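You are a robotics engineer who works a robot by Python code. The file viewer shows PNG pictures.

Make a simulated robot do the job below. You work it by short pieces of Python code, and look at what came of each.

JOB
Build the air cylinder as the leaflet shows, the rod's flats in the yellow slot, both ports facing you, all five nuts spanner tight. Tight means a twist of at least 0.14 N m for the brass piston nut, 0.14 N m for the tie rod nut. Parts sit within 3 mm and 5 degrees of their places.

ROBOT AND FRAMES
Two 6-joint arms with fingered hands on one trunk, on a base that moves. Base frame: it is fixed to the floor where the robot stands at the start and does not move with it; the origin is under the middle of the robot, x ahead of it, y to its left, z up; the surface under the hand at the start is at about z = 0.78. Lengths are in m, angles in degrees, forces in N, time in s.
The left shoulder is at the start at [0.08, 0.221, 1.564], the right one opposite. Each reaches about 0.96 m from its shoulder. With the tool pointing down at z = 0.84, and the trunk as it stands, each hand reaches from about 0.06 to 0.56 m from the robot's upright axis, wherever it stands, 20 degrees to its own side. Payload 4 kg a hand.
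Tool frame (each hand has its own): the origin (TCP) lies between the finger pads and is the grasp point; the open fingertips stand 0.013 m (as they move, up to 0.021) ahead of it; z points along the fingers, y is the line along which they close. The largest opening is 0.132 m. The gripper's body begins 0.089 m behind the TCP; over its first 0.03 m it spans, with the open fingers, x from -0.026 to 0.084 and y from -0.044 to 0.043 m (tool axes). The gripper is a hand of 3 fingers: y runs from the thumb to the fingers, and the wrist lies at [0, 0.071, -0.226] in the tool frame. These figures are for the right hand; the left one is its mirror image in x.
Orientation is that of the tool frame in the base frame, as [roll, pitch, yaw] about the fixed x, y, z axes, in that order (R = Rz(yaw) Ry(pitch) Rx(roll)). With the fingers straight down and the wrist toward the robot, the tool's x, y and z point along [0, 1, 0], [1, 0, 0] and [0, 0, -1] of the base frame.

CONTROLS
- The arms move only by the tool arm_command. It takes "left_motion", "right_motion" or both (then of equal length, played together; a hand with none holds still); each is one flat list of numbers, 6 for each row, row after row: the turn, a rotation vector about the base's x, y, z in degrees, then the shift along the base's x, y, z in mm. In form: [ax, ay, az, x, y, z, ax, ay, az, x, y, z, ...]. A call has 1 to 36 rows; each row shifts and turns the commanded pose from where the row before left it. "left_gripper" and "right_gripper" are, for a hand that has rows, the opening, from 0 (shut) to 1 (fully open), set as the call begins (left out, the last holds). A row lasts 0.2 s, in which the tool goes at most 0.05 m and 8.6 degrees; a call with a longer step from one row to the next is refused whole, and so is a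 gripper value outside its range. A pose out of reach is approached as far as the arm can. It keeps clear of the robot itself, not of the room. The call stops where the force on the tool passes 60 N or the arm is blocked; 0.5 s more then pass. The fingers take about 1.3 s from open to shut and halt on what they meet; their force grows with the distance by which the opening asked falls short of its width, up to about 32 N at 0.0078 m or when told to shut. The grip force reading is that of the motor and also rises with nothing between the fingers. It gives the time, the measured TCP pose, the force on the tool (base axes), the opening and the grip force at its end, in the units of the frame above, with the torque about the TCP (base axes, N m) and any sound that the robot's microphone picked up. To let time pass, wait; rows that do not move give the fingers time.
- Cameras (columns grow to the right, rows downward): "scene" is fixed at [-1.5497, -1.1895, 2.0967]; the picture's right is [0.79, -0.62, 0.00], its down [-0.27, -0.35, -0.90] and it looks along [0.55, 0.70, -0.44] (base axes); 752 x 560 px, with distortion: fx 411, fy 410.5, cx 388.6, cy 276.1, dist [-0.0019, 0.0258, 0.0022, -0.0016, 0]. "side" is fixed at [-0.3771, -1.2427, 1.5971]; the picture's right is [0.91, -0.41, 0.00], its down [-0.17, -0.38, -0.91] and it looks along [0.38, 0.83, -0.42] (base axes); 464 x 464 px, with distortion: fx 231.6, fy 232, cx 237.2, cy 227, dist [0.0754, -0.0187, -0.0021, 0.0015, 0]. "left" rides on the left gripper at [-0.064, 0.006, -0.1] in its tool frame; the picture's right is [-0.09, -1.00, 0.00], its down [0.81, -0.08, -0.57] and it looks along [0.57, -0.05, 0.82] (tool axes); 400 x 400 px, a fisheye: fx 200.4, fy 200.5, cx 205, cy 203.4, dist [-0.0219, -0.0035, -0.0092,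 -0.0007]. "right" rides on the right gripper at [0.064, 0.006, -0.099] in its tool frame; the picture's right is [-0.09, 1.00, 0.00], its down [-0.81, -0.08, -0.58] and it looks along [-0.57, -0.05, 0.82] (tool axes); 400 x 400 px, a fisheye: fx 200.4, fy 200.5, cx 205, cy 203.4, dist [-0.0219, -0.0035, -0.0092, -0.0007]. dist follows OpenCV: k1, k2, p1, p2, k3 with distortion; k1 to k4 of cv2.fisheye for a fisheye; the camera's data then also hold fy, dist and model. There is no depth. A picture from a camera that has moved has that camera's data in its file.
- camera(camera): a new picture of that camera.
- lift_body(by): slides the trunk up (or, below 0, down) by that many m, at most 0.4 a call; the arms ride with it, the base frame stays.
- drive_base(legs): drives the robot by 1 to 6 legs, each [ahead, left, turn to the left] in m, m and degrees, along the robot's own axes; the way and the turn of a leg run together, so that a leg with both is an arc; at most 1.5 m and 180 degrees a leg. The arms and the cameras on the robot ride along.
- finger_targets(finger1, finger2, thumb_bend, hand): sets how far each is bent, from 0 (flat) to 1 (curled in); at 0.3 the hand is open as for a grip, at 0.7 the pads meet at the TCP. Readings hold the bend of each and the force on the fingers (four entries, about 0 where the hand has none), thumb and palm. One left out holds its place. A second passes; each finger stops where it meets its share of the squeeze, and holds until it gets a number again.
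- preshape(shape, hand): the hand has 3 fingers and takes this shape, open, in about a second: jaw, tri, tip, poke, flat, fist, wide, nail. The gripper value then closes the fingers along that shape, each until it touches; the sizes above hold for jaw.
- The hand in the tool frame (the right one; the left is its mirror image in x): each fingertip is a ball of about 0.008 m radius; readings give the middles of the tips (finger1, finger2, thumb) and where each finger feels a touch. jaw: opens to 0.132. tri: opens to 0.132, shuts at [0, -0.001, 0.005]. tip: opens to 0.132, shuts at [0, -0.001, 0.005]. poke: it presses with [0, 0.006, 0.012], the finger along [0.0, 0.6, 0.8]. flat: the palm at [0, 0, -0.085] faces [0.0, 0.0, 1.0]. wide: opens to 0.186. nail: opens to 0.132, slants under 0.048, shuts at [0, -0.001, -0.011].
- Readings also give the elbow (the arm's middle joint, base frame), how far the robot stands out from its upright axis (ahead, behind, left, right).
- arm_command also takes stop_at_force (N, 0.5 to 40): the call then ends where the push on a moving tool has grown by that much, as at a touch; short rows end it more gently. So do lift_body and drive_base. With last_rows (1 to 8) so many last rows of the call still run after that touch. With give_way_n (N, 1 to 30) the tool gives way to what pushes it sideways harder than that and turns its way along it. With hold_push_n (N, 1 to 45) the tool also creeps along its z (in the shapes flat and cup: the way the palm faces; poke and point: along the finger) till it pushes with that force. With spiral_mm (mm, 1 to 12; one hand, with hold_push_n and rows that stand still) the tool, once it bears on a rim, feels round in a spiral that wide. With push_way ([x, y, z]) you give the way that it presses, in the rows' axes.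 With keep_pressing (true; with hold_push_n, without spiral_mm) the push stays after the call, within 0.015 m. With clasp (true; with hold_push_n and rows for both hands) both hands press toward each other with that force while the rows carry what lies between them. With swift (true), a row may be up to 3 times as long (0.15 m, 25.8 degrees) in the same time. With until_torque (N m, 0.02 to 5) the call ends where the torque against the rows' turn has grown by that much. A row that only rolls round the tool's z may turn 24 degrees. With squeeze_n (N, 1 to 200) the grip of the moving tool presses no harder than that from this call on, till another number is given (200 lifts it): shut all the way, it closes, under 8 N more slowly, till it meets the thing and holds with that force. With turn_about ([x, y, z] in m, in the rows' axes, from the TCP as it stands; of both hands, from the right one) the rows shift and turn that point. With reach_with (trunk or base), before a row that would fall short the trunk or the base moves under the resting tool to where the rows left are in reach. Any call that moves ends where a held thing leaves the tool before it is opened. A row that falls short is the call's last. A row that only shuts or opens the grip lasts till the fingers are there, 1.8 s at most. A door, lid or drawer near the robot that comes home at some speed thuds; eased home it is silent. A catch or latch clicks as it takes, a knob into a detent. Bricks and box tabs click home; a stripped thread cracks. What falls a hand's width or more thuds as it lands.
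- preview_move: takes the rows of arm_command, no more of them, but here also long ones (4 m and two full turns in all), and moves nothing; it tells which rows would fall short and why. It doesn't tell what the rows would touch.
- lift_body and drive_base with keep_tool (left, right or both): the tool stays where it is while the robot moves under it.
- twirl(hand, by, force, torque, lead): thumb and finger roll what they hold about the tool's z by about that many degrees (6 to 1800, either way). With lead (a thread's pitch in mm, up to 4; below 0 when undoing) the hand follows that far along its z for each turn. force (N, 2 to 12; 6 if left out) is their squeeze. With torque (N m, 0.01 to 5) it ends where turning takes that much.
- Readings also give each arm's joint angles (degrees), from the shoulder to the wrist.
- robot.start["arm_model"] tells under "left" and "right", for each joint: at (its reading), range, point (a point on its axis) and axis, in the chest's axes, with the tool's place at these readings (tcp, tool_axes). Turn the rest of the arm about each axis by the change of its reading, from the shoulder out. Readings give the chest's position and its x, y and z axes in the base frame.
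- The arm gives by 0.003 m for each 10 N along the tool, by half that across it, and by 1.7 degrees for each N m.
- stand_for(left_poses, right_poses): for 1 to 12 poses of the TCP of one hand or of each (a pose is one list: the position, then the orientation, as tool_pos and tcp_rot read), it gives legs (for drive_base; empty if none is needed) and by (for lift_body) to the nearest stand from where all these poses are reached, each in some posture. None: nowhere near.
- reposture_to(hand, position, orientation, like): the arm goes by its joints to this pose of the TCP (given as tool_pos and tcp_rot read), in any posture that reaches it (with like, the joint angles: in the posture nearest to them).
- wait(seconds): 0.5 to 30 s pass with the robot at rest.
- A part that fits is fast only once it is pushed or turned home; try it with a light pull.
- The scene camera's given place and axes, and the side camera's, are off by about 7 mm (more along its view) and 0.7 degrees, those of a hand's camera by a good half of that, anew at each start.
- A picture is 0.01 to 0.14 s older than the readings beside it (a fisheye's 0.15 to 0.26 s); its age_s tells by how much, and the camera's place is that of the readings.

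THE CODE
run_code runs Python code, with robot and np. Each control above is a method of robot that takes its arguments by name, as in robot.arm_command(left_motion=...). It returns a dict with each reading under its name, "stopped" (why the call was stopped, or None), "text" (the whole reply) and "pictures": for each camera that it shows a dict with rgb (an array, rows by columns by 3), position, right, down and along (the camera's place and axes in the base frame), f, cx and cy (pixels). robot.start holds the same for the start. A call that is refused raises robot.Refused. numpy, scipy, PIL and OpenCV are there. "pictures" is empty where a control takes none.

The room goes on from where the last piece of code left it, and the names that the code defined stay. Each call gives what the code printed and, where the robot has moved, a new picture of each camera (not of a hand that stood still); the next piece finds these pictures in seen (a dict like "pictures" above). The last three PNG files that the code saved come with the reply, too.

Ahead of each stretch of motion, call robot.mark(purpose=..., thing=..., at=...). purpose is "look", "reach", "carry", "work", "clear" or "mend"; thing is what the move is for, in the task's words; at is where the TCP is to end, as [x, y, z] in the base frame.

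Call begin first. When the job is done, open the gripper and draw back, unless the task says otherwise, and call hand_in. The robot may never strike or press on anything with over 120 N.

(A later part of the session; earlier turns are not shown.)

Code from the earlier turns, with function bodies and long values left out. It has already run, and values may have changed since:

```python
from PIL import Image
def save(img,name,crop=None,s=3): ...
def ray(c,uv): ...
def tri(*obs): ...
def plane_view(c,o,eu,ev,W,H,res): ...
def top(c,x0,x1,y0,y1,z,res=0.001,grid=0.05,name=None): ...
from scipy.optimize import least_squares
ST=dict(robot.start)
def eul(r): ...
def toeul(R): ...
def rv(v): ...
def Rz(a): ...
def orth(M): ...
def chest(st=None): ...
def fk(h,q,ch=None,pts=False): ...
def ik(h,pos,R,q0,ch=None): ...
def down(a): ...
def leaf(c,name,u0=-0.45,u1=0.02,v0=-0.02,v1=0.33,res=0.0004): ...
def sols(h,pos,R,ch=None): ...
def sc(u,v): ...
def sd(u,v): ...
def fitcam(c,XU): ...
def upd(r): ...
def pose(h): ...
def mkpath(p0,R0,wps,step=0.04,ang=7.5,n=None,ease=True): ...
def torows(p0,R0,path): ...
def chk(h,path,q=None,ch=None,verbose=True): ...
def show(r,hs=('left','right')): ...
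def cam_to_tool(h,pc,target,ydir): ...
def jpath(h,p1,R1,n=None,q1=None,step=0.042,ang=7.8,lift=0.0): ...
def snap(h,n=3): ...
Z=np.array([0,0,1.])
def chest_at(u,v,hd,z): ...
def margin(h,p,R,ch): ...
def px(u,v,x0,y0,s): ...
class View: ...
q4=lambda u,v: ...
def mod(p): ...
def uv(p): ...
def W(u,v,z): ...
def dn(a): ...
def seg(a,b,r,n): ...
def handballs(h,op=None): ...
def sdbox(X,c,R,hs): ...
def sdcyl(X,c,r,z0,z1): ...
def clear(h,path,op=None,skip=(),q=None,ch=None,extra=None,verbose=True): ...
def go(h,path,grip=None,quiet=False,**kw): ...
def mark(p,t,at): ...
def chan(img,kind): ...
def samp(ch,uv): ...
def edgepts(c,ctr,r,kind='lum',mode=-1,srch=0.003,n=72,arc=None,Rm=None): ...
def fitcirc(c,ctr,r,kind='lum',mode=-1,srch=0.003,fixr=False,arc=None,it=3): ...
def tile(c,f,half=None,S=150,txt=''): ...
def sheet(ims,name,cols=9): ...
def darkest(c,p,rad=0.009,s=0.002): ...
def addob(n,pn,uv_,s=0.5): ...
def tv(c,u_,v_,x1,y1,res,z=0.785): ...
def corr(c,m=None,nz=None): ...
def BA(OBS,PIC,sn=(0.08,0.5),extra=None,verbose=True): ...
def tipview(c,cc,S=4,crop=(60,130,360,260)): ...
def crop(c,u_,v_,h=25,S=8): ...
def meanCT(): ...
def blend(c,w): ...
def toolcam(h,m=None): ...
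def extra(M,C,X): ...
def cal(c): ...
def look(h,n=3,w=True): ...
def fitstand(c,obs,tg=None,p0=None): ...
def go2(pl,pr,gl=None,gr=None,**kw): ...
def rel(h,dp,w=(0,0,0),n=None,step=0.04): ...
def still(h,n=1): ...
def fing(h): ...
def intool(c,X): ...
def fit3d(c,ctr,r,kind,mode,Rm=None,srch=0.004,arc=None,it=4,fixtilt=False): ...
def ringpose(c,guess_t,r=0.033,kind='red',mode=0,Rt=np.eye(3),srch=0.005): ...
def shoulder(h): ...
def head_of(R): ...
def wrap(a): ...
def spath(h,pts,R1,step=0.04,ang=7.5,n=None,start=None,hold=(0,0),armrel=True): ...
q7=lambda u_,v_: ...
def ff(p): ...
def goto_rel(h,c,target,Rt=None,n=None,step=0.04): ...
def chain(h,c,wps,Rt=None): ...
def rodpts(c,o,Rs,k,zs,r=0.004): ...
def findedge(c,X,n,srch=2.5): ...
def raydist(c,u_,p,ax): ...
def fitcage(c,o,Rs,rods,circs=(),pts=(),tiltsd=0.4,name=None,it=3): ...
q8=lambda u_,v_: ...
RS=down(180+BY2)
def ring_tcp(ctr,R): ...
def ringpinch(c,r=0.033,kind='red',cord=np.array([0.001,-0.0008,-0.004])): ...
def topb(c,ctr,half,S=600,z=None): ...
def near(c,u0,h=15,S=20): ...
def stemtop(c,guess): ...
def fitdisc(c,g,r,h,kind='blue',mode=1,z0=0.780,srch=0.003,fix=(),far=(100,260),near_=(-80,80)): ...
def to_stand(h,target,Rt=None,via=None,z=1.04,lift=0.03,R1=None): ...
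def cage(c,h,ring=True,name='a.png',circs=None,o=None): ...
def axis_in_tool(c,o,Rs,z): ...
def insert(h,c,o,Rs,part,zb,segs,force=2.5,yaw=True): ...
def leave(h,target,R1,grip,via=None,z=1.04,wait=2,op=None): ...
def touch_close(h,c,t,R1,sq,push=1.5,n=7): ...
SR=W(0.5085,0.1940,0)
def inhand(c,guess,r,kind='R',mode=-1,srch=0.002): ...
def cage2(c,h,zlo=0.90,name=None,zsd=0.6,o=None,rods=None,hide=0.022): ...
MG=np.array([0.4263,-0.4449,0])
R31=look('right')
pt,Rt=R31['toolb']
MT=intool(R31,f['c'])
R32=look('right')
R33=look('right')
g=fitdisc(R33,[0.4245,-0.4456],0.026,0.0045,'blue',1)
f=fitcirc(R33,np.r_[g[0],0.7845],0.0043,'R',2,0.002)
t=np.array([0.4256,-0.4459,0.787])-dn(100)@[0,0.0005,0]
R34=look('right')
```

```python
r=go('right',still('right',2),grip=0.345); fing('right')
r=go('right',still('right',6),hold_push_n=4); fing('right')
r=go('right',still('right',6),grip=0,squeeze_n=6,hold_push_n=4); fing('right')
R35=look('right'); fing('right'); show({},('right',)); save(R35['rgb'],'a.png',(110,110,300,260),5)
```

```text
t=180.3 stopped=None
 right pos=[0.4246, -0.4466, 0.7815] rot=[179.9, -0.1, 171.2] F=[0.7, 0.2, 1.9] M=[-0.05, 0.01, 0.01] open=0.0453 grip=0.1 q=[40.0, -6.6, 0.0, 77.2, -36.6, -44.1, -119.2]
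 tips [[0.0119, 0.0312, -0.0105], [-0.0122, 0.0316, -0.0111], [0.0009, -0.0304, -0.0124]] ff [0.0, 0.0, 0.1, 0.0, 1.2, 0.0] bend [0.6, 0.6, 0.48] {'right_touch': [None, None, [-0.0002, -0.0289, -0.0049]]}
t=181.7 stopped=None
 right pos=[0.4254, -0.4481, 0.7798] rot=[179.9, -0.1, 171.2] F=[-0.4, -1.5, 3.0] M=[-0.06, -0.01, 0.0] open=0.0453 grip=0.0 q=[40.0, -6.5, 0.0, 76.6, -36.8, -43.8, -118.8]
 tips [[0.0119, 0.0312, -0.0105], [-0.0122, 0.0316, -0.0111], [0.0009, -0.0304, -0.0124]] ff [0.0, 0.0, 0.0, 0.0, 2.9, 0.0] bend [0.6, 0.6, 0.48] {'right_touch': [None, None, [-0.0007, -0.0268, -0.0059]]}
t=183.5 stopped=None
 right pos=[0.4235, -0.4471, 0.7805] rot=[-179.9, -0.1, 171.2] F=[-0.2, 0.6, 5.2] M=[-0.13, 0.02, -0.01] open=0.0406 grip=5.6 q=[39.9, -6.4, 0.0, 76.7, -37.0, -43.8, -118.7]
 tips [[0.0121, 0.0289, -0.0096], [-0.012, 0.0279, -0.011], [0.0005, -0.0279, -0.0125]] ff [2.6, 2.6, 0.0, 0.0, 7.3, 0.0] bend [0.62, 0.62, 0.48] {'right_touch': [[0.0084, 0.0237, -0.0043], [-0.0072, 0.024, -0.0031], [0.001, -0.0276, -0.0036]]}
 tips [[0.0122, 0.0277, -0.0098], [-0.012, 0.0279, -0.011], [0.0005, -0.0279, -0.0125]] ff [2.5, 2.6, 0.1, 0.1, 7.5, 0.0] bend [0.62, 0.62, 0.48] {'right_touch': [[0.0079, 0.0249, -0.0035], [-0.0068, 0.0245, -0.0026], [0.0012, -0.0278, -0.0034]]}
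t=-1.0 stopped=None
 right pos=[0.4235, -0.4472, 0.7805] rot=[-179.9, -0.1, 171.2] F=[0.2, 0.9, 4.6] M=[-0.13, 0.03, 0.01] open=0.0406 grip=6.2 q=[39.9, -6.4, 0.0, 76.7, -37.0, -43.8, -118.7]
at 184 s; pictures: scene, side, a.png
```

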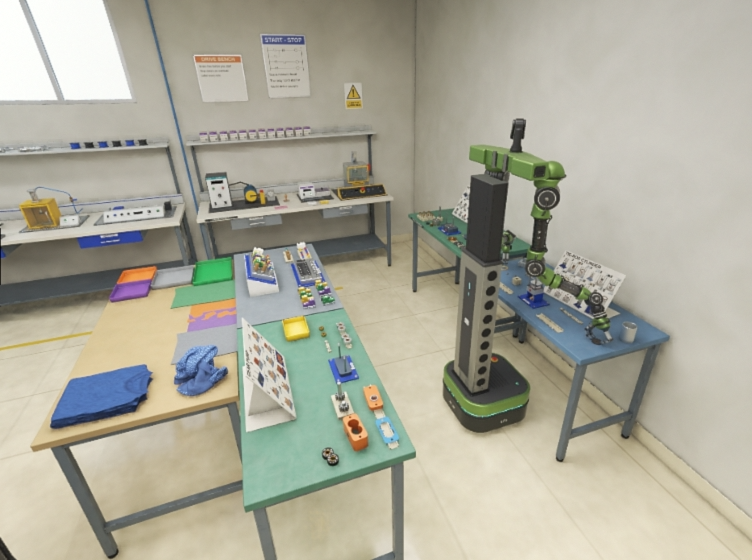

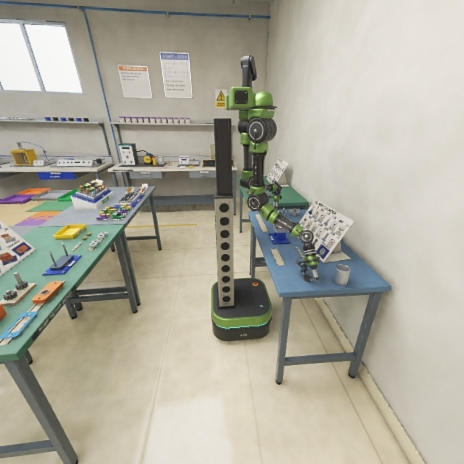

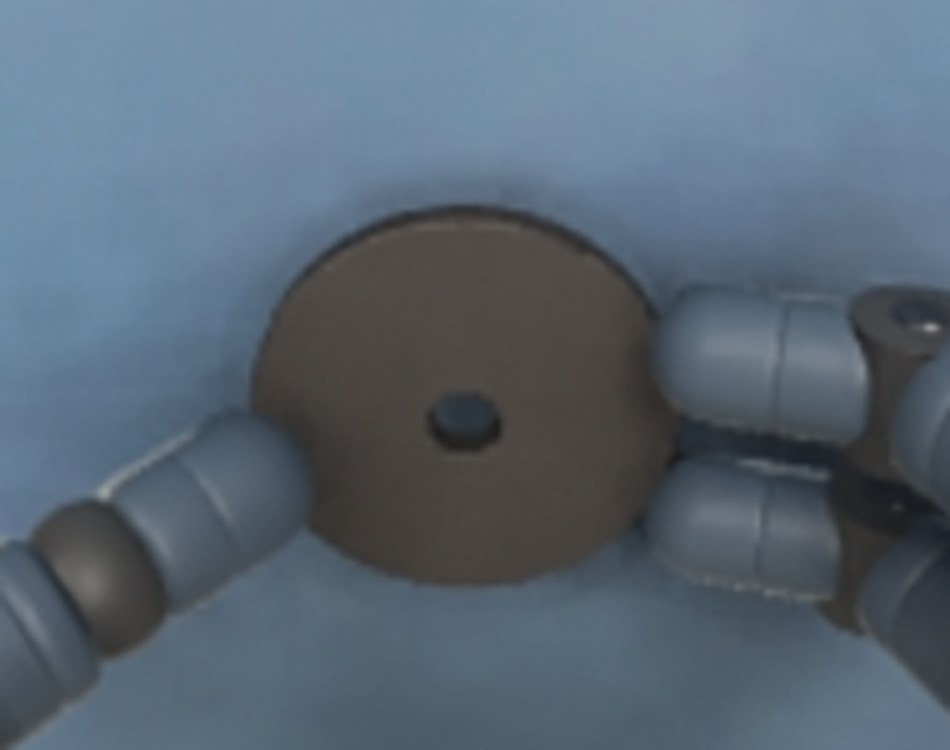

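```python
import inspect
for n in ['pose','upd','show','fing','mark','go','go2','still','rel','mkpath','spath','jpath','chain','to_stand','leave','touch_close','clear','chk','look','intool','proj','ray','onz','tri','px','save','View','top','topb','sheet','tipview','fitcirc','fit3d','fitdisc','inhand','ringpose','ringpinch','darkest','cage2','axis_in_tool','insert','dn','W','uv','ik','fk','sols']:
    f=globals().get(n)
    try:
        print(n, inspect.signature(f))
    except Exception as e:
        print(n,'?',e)
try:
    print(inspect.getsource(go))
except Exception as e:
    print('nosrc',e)
print(pose('right')); print(pose('left'))
print([k for k in ST.keys()])
```

```text
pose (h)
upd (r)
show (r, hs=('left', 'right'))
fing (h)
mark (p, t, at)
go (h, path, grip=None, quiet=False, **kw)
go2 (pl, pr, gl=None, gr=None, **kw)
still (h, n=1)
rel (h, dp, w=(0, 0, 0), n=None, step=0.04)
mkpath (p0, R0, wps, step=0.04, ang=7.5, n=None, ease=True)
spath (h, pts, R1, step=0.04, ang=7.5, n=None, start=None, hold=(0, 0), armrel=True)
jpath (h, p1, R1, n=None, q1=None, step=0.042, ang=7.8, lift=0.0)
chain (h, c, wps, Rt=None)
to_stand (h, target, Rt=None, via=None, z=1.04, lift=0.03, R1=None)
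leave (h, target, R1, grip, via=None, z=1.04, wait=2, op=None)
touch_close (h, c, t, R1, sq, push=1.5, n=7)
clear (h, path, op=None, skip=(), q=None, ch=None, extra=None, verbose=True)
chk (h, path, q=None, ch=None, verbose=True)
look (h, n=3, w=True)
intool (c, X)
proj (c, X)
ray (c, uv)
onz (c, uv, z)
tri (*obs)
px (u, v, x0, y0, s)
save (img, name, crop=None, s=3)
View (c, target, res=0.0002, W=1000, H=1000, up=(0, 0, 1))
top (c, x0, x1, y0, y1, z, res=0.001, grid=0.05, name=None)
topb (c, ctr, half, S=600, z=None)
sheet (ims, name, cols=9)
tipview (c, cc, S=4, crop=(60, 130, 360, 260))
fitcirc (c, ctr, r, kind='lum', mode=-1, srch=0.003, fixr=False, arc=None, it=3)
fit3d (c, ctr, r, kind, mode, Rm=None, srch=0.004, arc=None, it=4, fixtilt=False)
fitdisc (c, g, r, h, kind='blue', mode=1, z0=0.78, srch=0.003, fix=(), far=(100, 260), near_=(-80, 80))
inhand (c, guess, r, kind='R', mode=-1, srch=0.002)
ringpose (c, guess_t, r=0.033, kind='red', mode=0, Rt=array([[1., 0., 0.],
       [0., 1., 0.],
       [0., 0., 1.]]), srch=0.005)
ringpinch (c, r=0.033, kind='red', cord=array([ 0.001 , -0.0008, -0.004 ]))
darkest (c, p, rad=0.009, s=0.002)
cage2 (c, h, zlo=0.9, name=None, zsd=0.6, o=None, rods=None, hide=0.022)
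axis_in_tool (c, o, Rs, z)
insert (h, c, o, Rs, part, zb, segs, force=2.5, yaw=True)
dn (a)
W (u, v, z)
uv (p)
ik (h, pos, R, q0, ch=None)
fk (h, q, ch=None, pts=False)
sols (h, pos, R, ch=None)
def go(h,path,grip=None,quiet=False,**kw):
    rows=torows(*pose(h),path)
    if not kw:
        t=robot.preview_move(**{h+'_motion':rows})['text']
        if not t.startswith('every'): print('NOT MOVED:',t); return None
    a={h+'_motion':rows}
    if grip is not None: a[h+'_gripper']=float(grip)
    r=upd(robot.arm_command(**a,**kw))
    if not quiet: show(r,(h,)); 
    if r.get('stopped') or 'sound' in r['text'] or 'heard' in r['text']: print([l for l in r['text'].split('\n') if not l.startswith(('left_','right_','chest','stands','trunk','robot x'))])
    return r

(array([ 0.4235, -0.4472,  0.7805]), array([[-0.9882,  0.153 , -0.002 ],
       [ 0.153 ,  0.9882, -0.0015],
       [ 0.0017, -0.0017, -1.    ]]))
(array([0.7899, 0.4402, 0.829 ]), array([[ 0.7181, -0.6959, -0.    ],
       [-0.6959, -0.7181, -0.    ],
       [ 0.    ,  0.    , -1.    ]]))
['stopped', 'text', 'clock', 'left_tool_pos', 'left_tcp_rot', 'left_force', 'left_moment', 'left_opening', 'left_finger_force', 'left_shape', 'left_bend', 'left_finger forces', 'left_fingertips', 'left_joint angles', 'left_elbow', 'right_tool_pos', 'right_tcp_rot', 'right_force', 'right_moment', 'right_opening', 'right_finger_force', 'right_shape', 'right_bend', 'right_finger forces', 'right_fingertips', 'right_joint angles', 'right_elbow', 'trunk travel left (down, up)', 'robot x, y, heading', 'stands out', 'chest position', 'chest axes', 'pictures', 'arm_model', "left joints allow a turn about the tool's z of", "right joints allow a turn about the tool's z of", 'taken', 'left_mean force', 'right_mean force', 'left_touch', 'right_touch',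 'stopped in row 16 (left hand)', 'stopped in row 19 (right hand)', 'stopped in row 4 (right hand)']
at 184 s; pictures: none, as the robot has not moved
```

```python
p,R=pose('right')
mark('carry','magnet disc',p+0.02*Z)
r=go('right',mkpath(p,R,[(p+0.02*Z,R,0.004)]))
fing('right')
R36=look('right'); save(R36['rgb'],'a.png',(40,60,360,340),3)
```

```text
t=185.5 stopped=None
 right pos=[0.4245, -0.4477, 0.7979] rot=[180.0, -0.1, 171.2] F=[0.1, -0.7, -1.2] M=[0.0, 0.0, -0.01] open=0.0399 grip=6.3 q=[39.9, -7.8, 0.0, 81.4, -35.1, -46.5, -121.4]
 tips [[0.0122, 0.0277, -0.0098], [-0.0118, 0.027, -0.0114], [0.0007, -0.0284, -0.0123]] ff [2.8, 2.5, 0.0, 0.0, 5.7, 0.0] bend [0.62, 0.62, 0.48] {'right_touch': [[0.0084, 0.0232, -0.004], [-0.0071, 0.023, -0.0027], [0.0027, -0.0276, -0.0017]]}
at 186 s; pictures: scene, right, side, a.png
```

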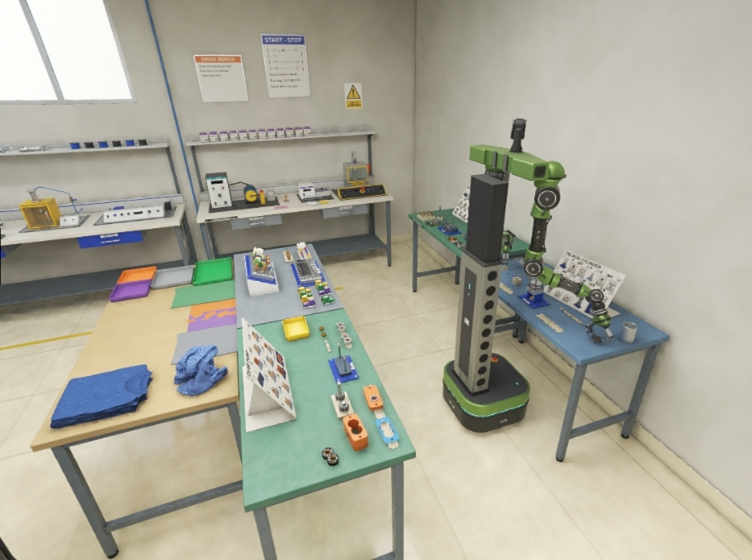

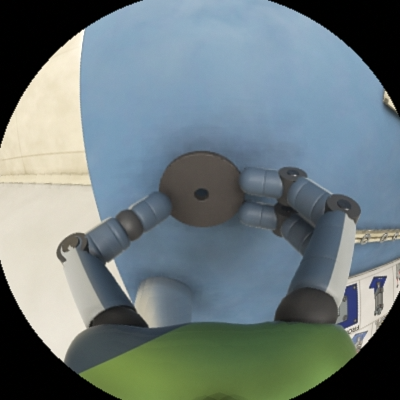

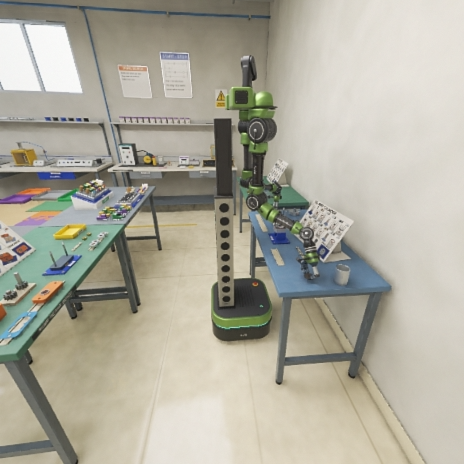

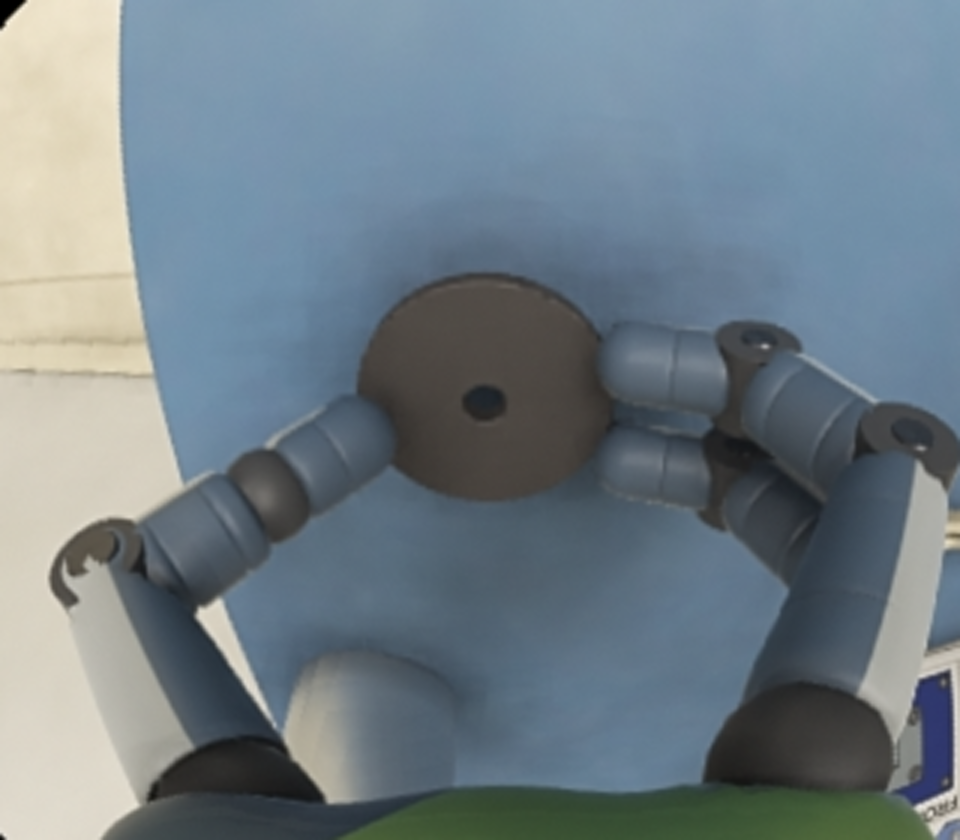

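```python
for kind,mode in (('blue',1),('warm',-1)):
    ct,n=inhand(R36,[-0.001,-0.001,-0.003],0.0265,kind,mode,0.003)
p,R=R36['toolb']
# hole
hh=darkest(R36,p+R@np.array([-0.001,-0.001,-0.0035]),0.008,0.003); print(intool(R36,hh))
print(RS, SR, uv(SR))
path=to_stand('right',SR,via=[W(0.585,-0.20,0.88),W(0.585,-0.06,0.97),W(0.53,0.10,1.042)],lift=0.015)
res=clear('right',path)
print(len(path), robot.preview_move(right_motion=torows(*pose('right'),path))['text'][:300])
```

```text
in hand [ 0.0013 -0.0023 -0.0032] tilt [-3.8  1.5] 98 0.12
in hand [ 0.0013 -0.0023 -0.0032] tilt [-3.8  1.5] 98 0.12
[ 0.0008 -0.0025 -0.0035]
[[-0.3272 -0.9449  0.    ]
 [-0.9449  0.3272  0.    ]
 [-0.      0.     -1.    ]] [0.5439 0.0207 0.    ] [0.5085 0.194  0.    ]
right 17 rows; ikerr 0.0 jump 8 margin 12 [ -57  -16    0  130  -33  -89 -130] {'table': (0.008, 0), 'cage': (0.008, 16)}
17 every row is in reach
right fingertips at the last pose, as now bent (base frame): [[0.514, 0.019, 1.051], [0.523, 0.041, 1.052], [0.572, 0.012, 1.053]]
at 186 s; pictures: scene, side
```

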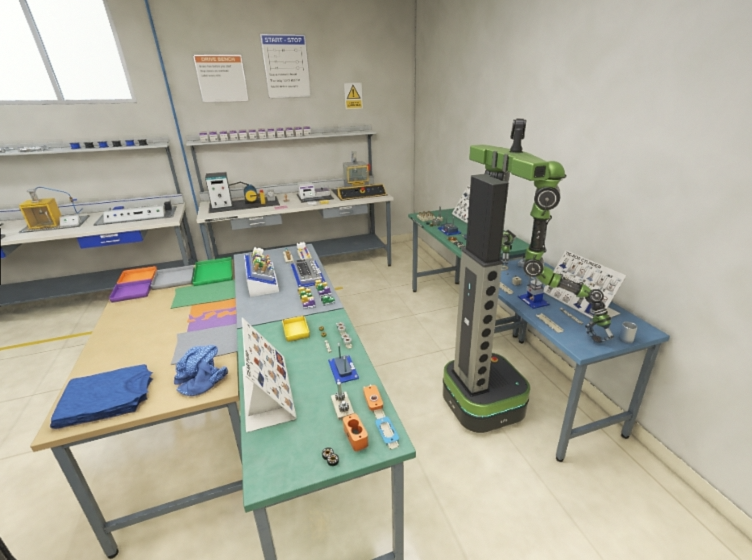

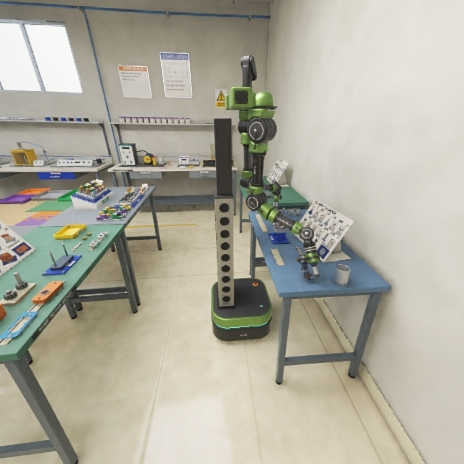

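```python
p,R=pose('right'); t=np.r_[SR[:2],1.036]
upp=mkpath(p,R,[(p+0.015*Z,R,0.015)])
path=upp+spath('right',[W(0.585,-0.20,0.89),W(0.585,-0.06,0.985),W(0.53,0.10,1.042),t],down(180-18.4),start=upp[-1],step=0.032,ang=6)
clear('right',path)
mark('carry','magnet disc',t)
r=go('right',path); fing('right')
R37=look('right'); save(R37['rgb'],'a.png',(40,60,360,340),3)
ct,n=inhand(R37,[0.0013,-0.0023,-0.003],0.0265,'lum',2,0.002)
```

```text
right 20 rows; ikerr 0.0 jump 7 margin 12 [ -57  -17    0  129  -32  -88 -130] {'table': (0.015, 0), 'cage': (0.004, 19)}
t=190.6 stopped=None
 right pos=[0.5446, 0.0215, 1.0376] rot=[179.9, -0.1, -108.4] F=[0.1, 0.1, 0.0] M=[-0.03, -0.02, 0.01] open=0.0389 grip=6.2 q=[-57.7, -17.0, 0.0, 129.9, -32.8, -88.8, -129.2]
 tips [[0.012, 0.028, -0.0091], [-0.0122, 0.0282, -0.0095], [0.0007, -0.0279, -0.0129]] ff [2.3, 2.4, 0.1, 0.0, 4.6, 0.0] bend [0.62, 0.62, 0.48] {'right_touch': [[0.0075, 0.0236, -0.0029], [-0.0073, 0.0236, -0.0026], [0.003, -0.0282, -0.0028]]}
in hand [ 0.0011 -0.0019 -0.0025] tilt [-4.3 -0.8] 87 0.13
at 191 s; pictures: scene, right, side, a.png
```

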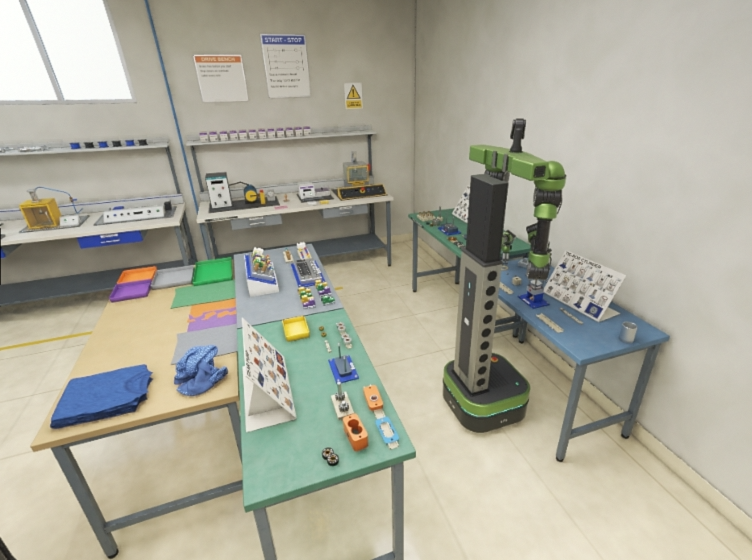

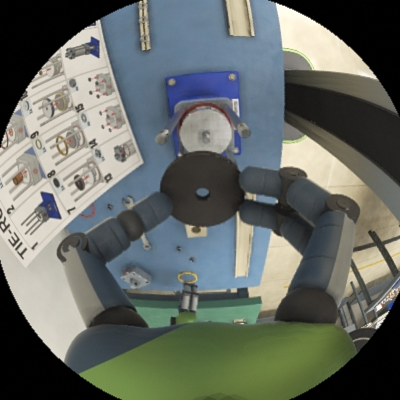

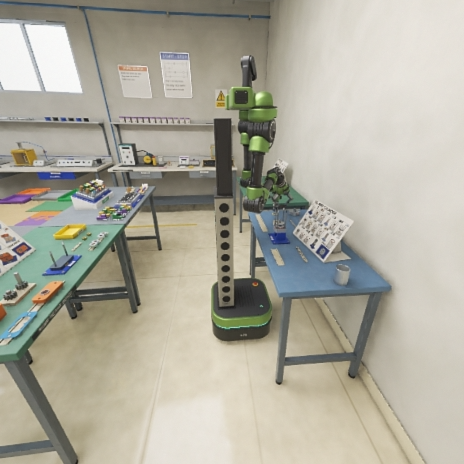

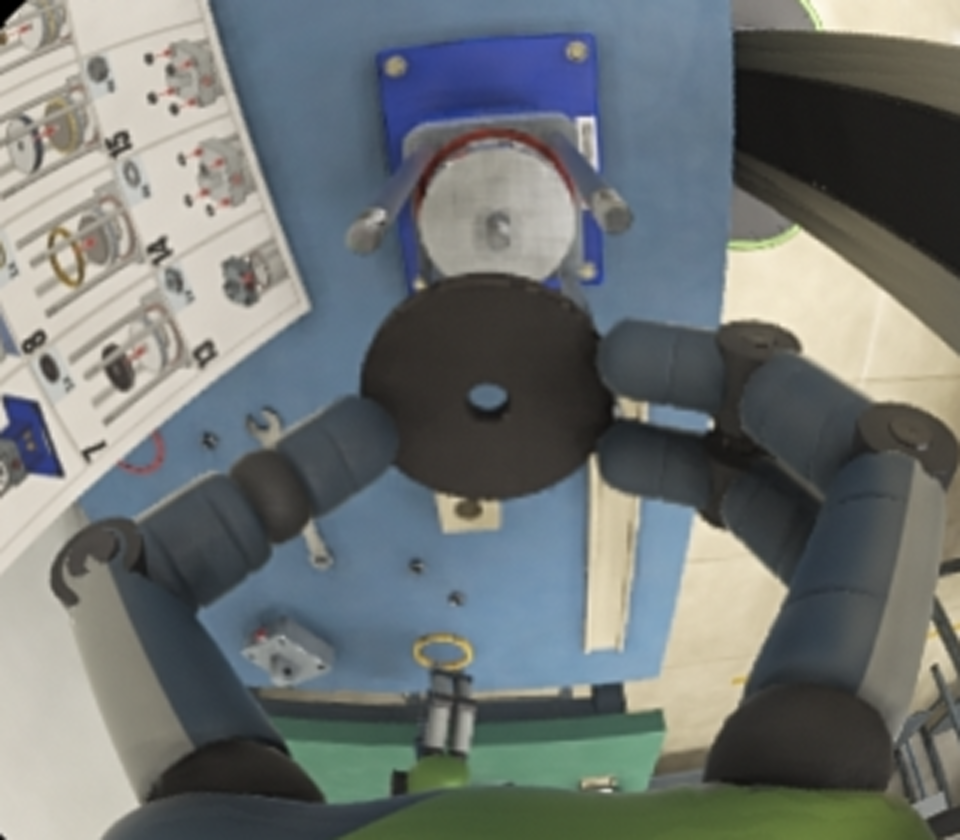

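```python
c=R37
o,Rs=cage2(c,'right',name='a.png',rods={'NR':(0.90,1.0),'FR':(0.90,1.0)})
print(uv(c['toolb'][0]), uv(pose('right')[0]))
print(axis_in_tool(c,o,Rs,0.09))
f=fitcirc(c,np.r_[SR[:2],0.911],0.031,'lum',2,0.003,arc=[(-200,-20)]); print(uv(f['c']),f['r'],f['rms'])
```

```text
cage uv [0.5078 0.1937 0.886 ] tilt [-0.11  0.02] yaw -8.60 n {'NR': 100, 'FR': 78} med 0.34
[0.5087 0.1963 1.0376] [0.5089 0.1947 1.0378]
[0.0029 0.0011 0.09  ]
[0.5081 0.195  0.911 ] 0.03128199788498557 0.33517247915789383
at 191 s; pictures: a.png
```

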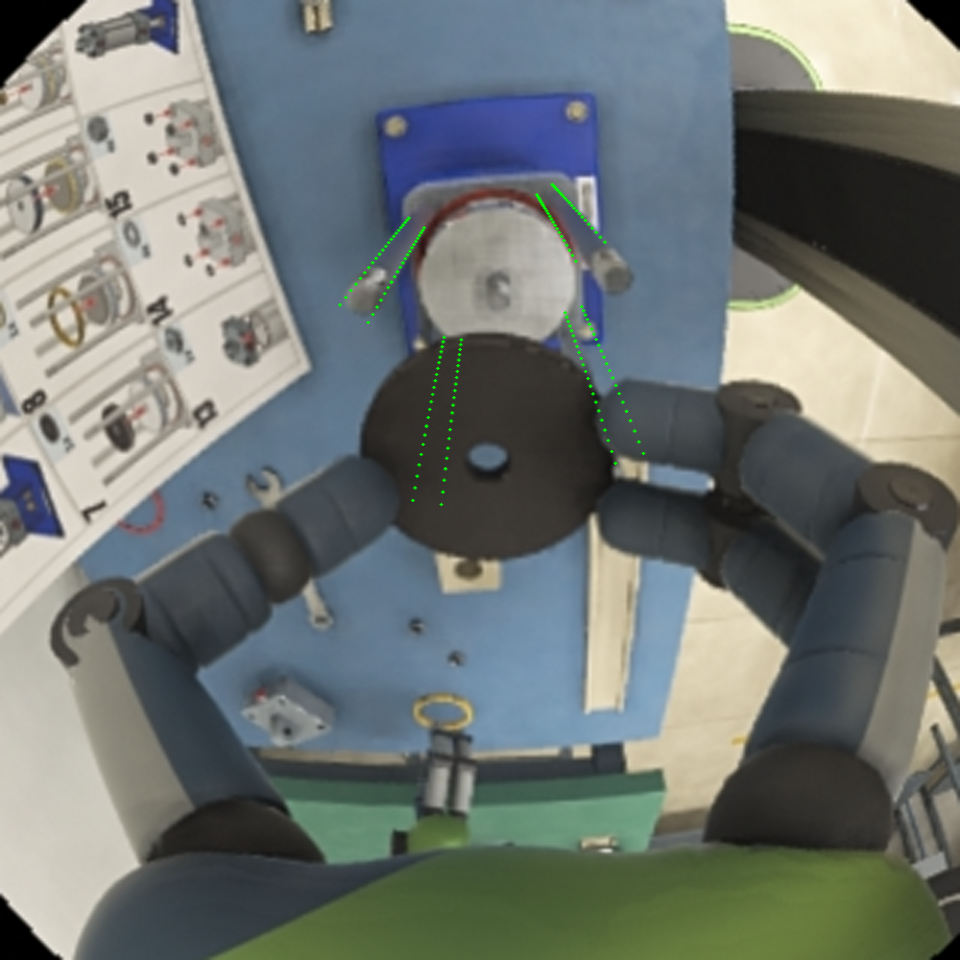

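```python
p,R=pose('right'); d=W(-0.0023,-0.0009,0)
t=np.r_[(p+d)[:2],0.948]
mark('carry','magnet disc',np.r_[t[:2],0.914])
r=go('right',mkpath(p,R,[(p+d-0.012*Z,R,0.012),(t,R,0.018)]))
R38=look('right'); c=R38
o,Rs=cage2(c,'right',name='a.png')
ct,n=inhand(c,[0.0011,-0.002,-0.003],0.0265,'lum',2,0.002)
print(axis_in_tool(c,o,Rs,0.005))
save(c['rgb'],'b.png',(140,130,270,250),7)
```

```text
t=192.9 stopped=None
 right pos=[0.5414, 0.0213, 0.9463] rot=[-180.0, 0.2, -108.4] F=[0.1, 0.9, 0.0] M=[0.01, 0.0, 0.04] open=0.0389 grip=6.1 q=[-58.0, -19.8, 0.0, 116.8, -34.1, -75.5, -120.0]
cage uv [0.5087 0.195  0.886 ] tilt [ 0.04 -0.17] yaw -18.36 n {'NR': 98, 'FR': 82, 'NL': 28, 'FL': 40} med 0.34
in hand [ 0.0009 -0.002  -0.0021] tilt [-4.9 -0. ] 83 0.09
[-0.0001 -0.0025  0.005 ]
at 193 s; pictures: scene, right, side, a.png, b.png
```

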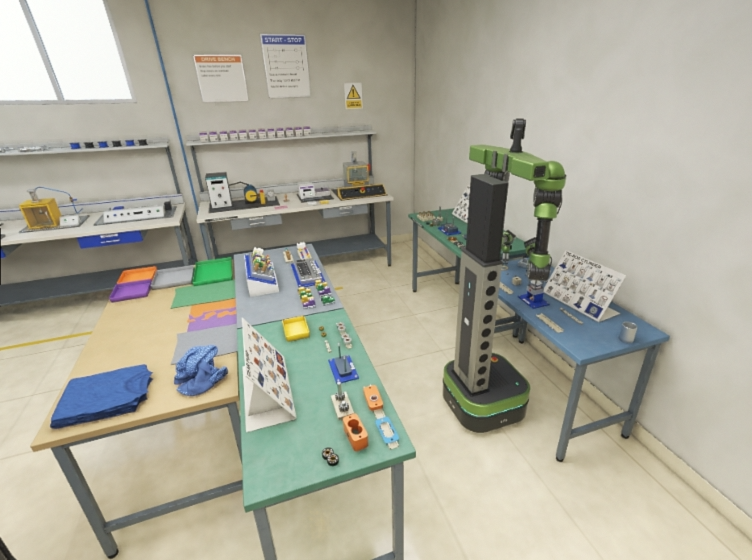

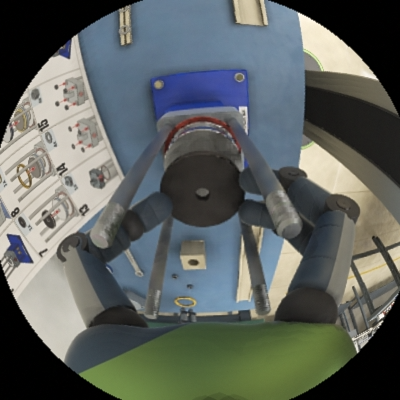

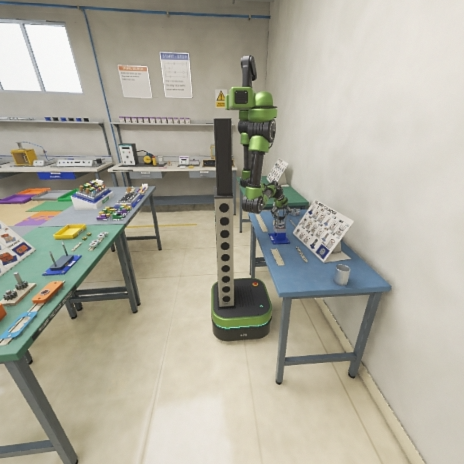

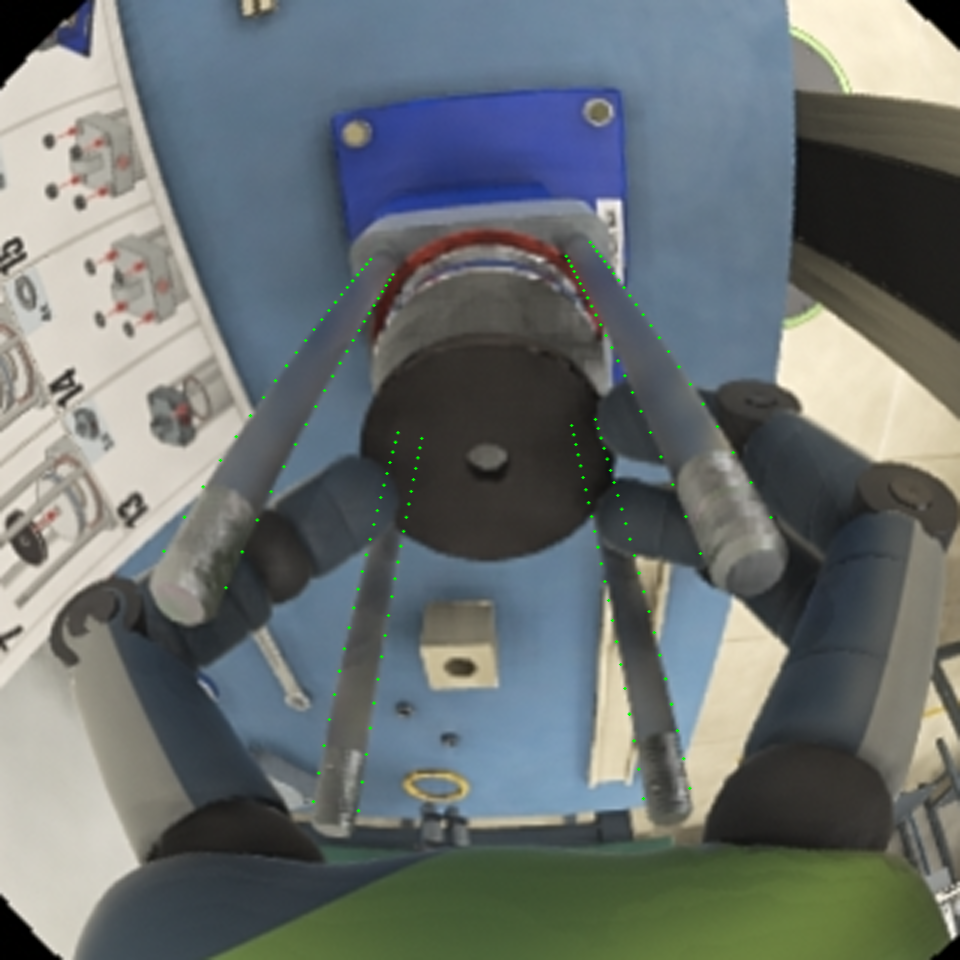

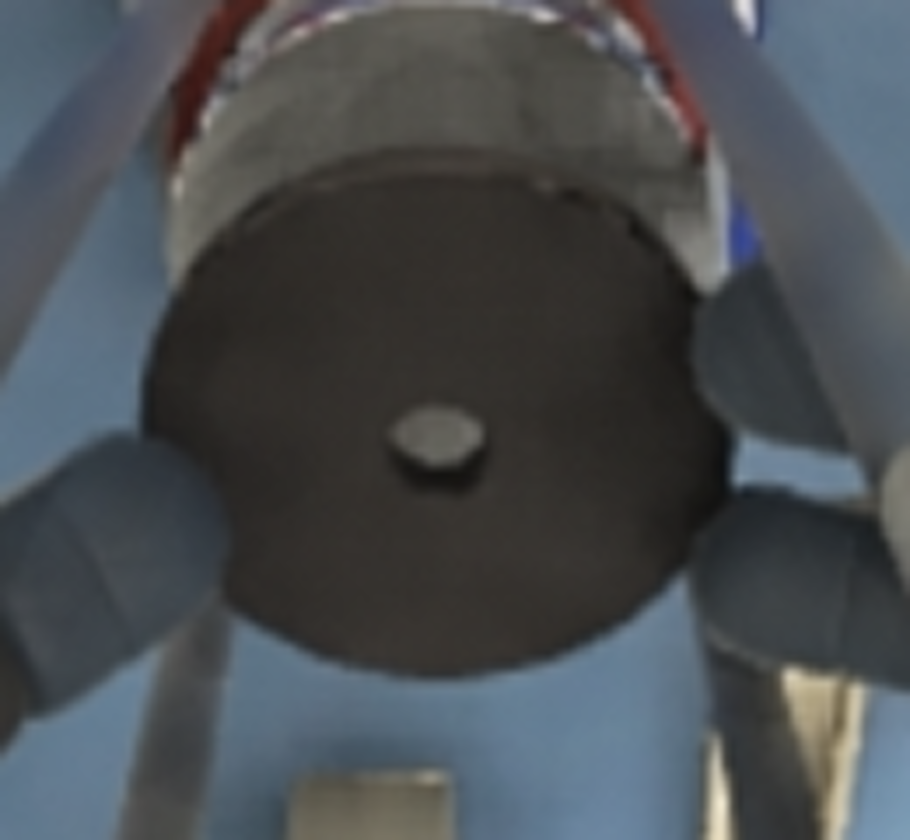

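```python
c=R38; p,R=c['toolb']
def fitcyl(c,g,r,h,kind='lum',srch=0.0015):
    "short cylinder held in hand: silhouette = bottom edge on camera side + top edge on far side; g = top centre in tool"
    p,R=c['toolb']; g=np.array(g,float); cam=R.T@(c['position']-p); hd=np.degrees(np.arctan2(cam[1]-g[1],cam[0]-g[0])); w=np.zeros(2)
    for k in range(4):
        Rm=R@rv([w[0],w[1],0]); Ds=[]
        for dz,(a,b) in ((0,(105,255)),(h,(-75,75))):
            X,ww=edgepts(c,p+R@g+dz*Rm[:,2],r,kind,2,srch*(1 if k<2 else .6),n=120,arc=[(hd+a,hd+b)],Rm=Rm); X=X[ww>0.35*np.percentile(ww,70)]; Ds.append(X-c['position'])
        def f(x):
            Rm=R@rv([x[3],x[4],0]); n=Rm[:,2]; o=[]
            for D,dz in zip(Ds,(0,h)):
                cc=p+R@x[:3]/1000+dz*n; Y=c['position']+D*(((cc-c['position'])@n)/(D@n))[:,None]; o.append((np.linalg.norm(Y-cc,axis=1)-r)*1000)
            o.append(x[3:]*0.01); return np.concatenate(o)
        s=least_squares(f,np.r_[g*1000,w],loss='cauchy',f_scale=0.25); g=s.x[:3]/1000; w=s.x[3:]
    print('top centre',g,'rot',np.round(w,1),[len(D) for D in Ds],round(float(np.median(np.abs(s.fun))),2)); return g,w
g,w=fitcyl(c,[0.001,-0.002,-0.004],0.0265,0.004)
def intoolz(c,uv_,z):
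    p,R=c['toolb']; a=R.T@(c['position']-p); d=R.T@ray(c,uv_); return a+d*(z-a[2])/d[2]
for z in (-0.004,-0.003,-0.005): print(intoolz(c,px(437,447,140,130,7),z))
print(intoolz(c,px(387,440,140,130,7),-0.004),intoolz(c,px(487,440,140,130,7),-0.004))
```

```text
top centre [ 0.0003 -0.0022 -0.0026] rot [-0.  -1.8] [40, 37] 0.09
[ 0.0012 -0.002  -0.004 ]
[ 0.0006 -0.0021 -0.003 ]
[ 0.0018 -0.0019 -0.005 ]
[ 0.0023 -0.0062 -0.004 ] [ 0.0015  0.0024 -0.004 ]
at 193 s; pictures: none, as the robot has not moved
```

```python
r=insert('right',R38,o,Rs,[0.0003,-0.0022],0.005,[(0.003,0.003),(0.012,0.003),(0.033,0.005)],force=2.5,yaw=False); fing('right')
R39=look('right'); save(R39['rgb'],'b.png',(120,100,290,260),6)
```

```text
shift [0.0003 0.0004 0.    ] yaw 0
t=195.9 stopped=None
 right pos=[0.5426, 0.0222, 0.9136] rot=[-180.0, 0.2, -108.4] F=[-0.9, -0.4, -0.4] M=[0.01, -0.01, -0.01] open=0.0389 grip=5.9 q=[-57.8, -19.5, 0.0, 111.1, -34.9, -70.9, -116.9]
 tips [[0.012, 0.028, -0.0091], [-0.0122, 0.0282, -0.0095], [0.0007, -0.0279, -0.0129]] ff [2.8, 2.2, 0.0, 0.1, 4.4, 0.1] bend [0.62, 0.62, 0.48] {'right_touch': [[0.0088, 0.0237, -0.0022], [-0.0074, 0.0243, -0.0015], [0.0034, -0.0284, -0.0028]]}
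at 196 s; pictures: scene, right, side, b.png
```

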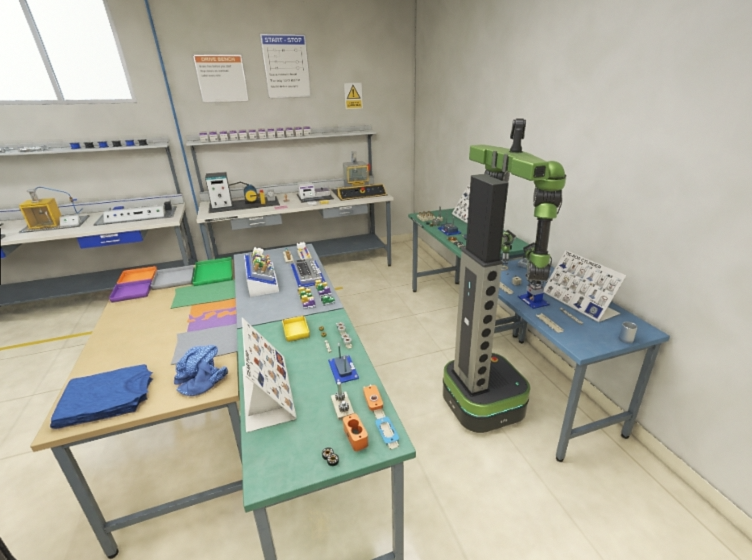

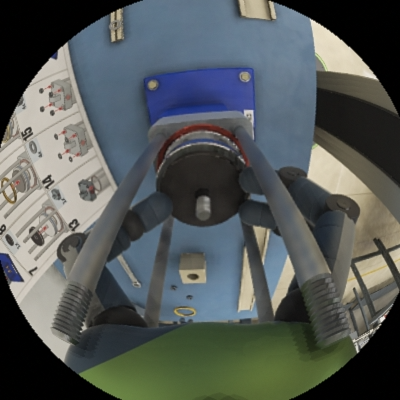

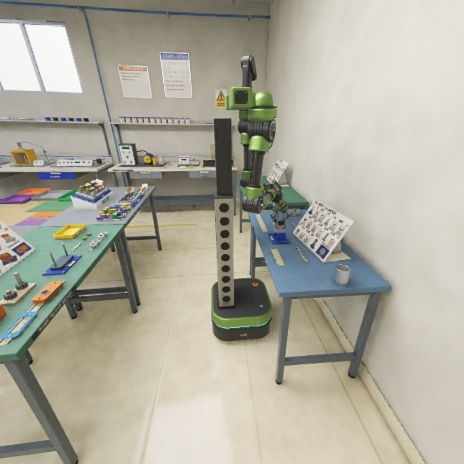

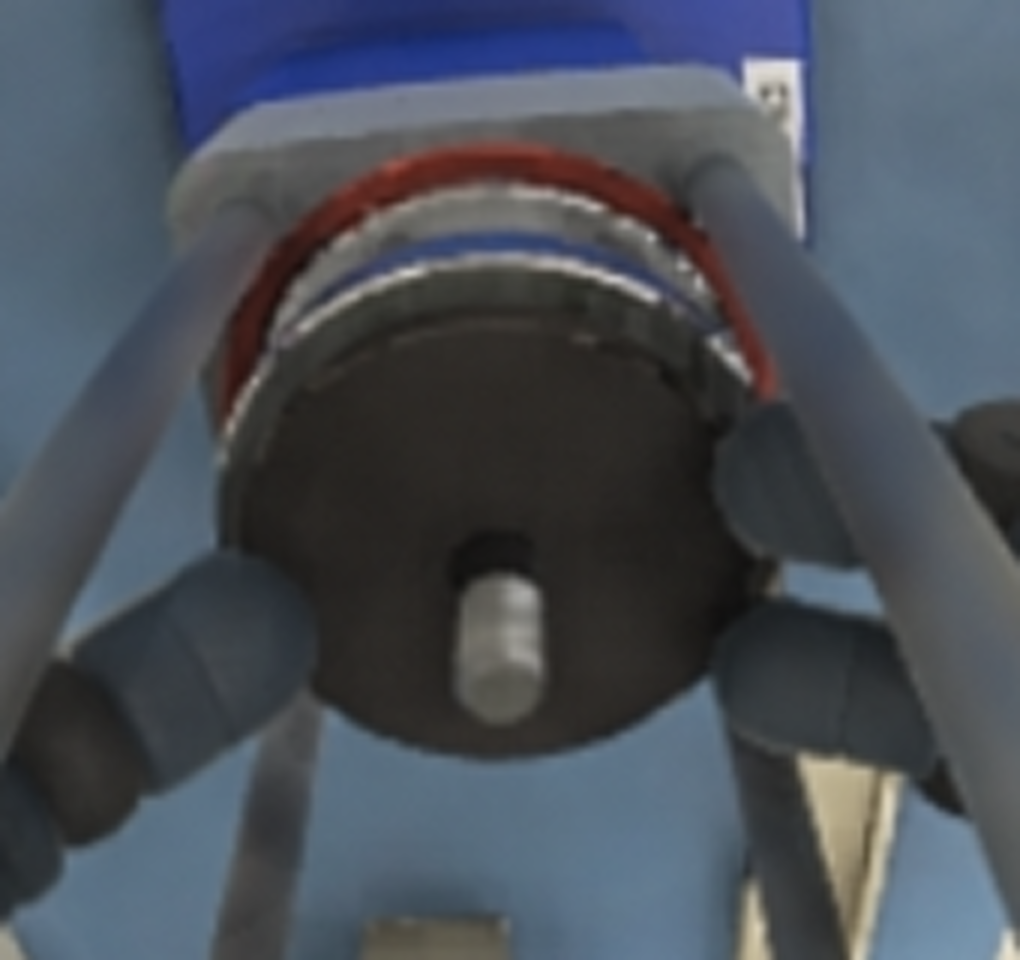

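```python
p,R=pose('right')
r=go('right',mkpath(p,R,[(p-0.002*Z,R,0.002)]),stop_at_force=2.0)
p,R=pose('right')
mark('clear','magnet disc',np.r_[p[:2],1.04])
path=still('right',2)+mkpath(p,R,[(p+0.008*Z,R,0.008),(np.r_[p[:2],0.985],R,0.022)])
r=go('right',path,grip=0.36,squeeze_n=200); fing('right')
R40=look('right'); save(R40['rgb'],'b.png',(120,70,290,230),6)
```

```text
t=197.4 stopped=stopped in row 1 (right hand): the force on the tool changed by as much as was asked; the commanded pose now lies on the row's line, as far along as the tool got
 right pos=[0.5423, 0.0217, 0.9134] rot=[-180.0, 0.2, -108.4] F=[-0.2, 0.7, -0.4] M=[0.03, 0.02, 0.01] open=0.0389 grip=6.4 q=[-57.8, -19.5, 0.0, 111.1, -34.9, -70.9, -116.9]
['clock: 197.4', "right joints allow a turn about the tool's z of: [70.0, -40.0]", "stopped in row 1 (right hand): the force on the tool changed by as much as was asked; the commanded pose now lies on the row's line, as far along as the tool got"]
t=199.8 stopped=None
 right pos=[0.5428, 0.0223, 0.9842] rot=[-180.0, 0.2, -108.4] F=[0.4, 0.4, -0.1] M=[0.03, 0.01, 0.0] open=0.0478 grip=0.0 q=[-57.9, -19.2, 0.0, 122.7, -33.3, -80.8, -123.7]
 tips [[0.0113, 0.0319, -0.0105], [-0.0116, 0.032, -0.011], [-0.0005, -0.0317, -0.0118]] ff [0.0, 0.1, 0.0, 0.0, 0.0, 0.0] bend [0.59, 0.59, 0.48] {'right_touch': [[0.0079, 0.0249, -0.0018], [-0.0072, 0.0242, -0.0018], [0.003, -0.0285, -0.0031]]}
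at 200 s; pictures: scene, right, side, b.png
```

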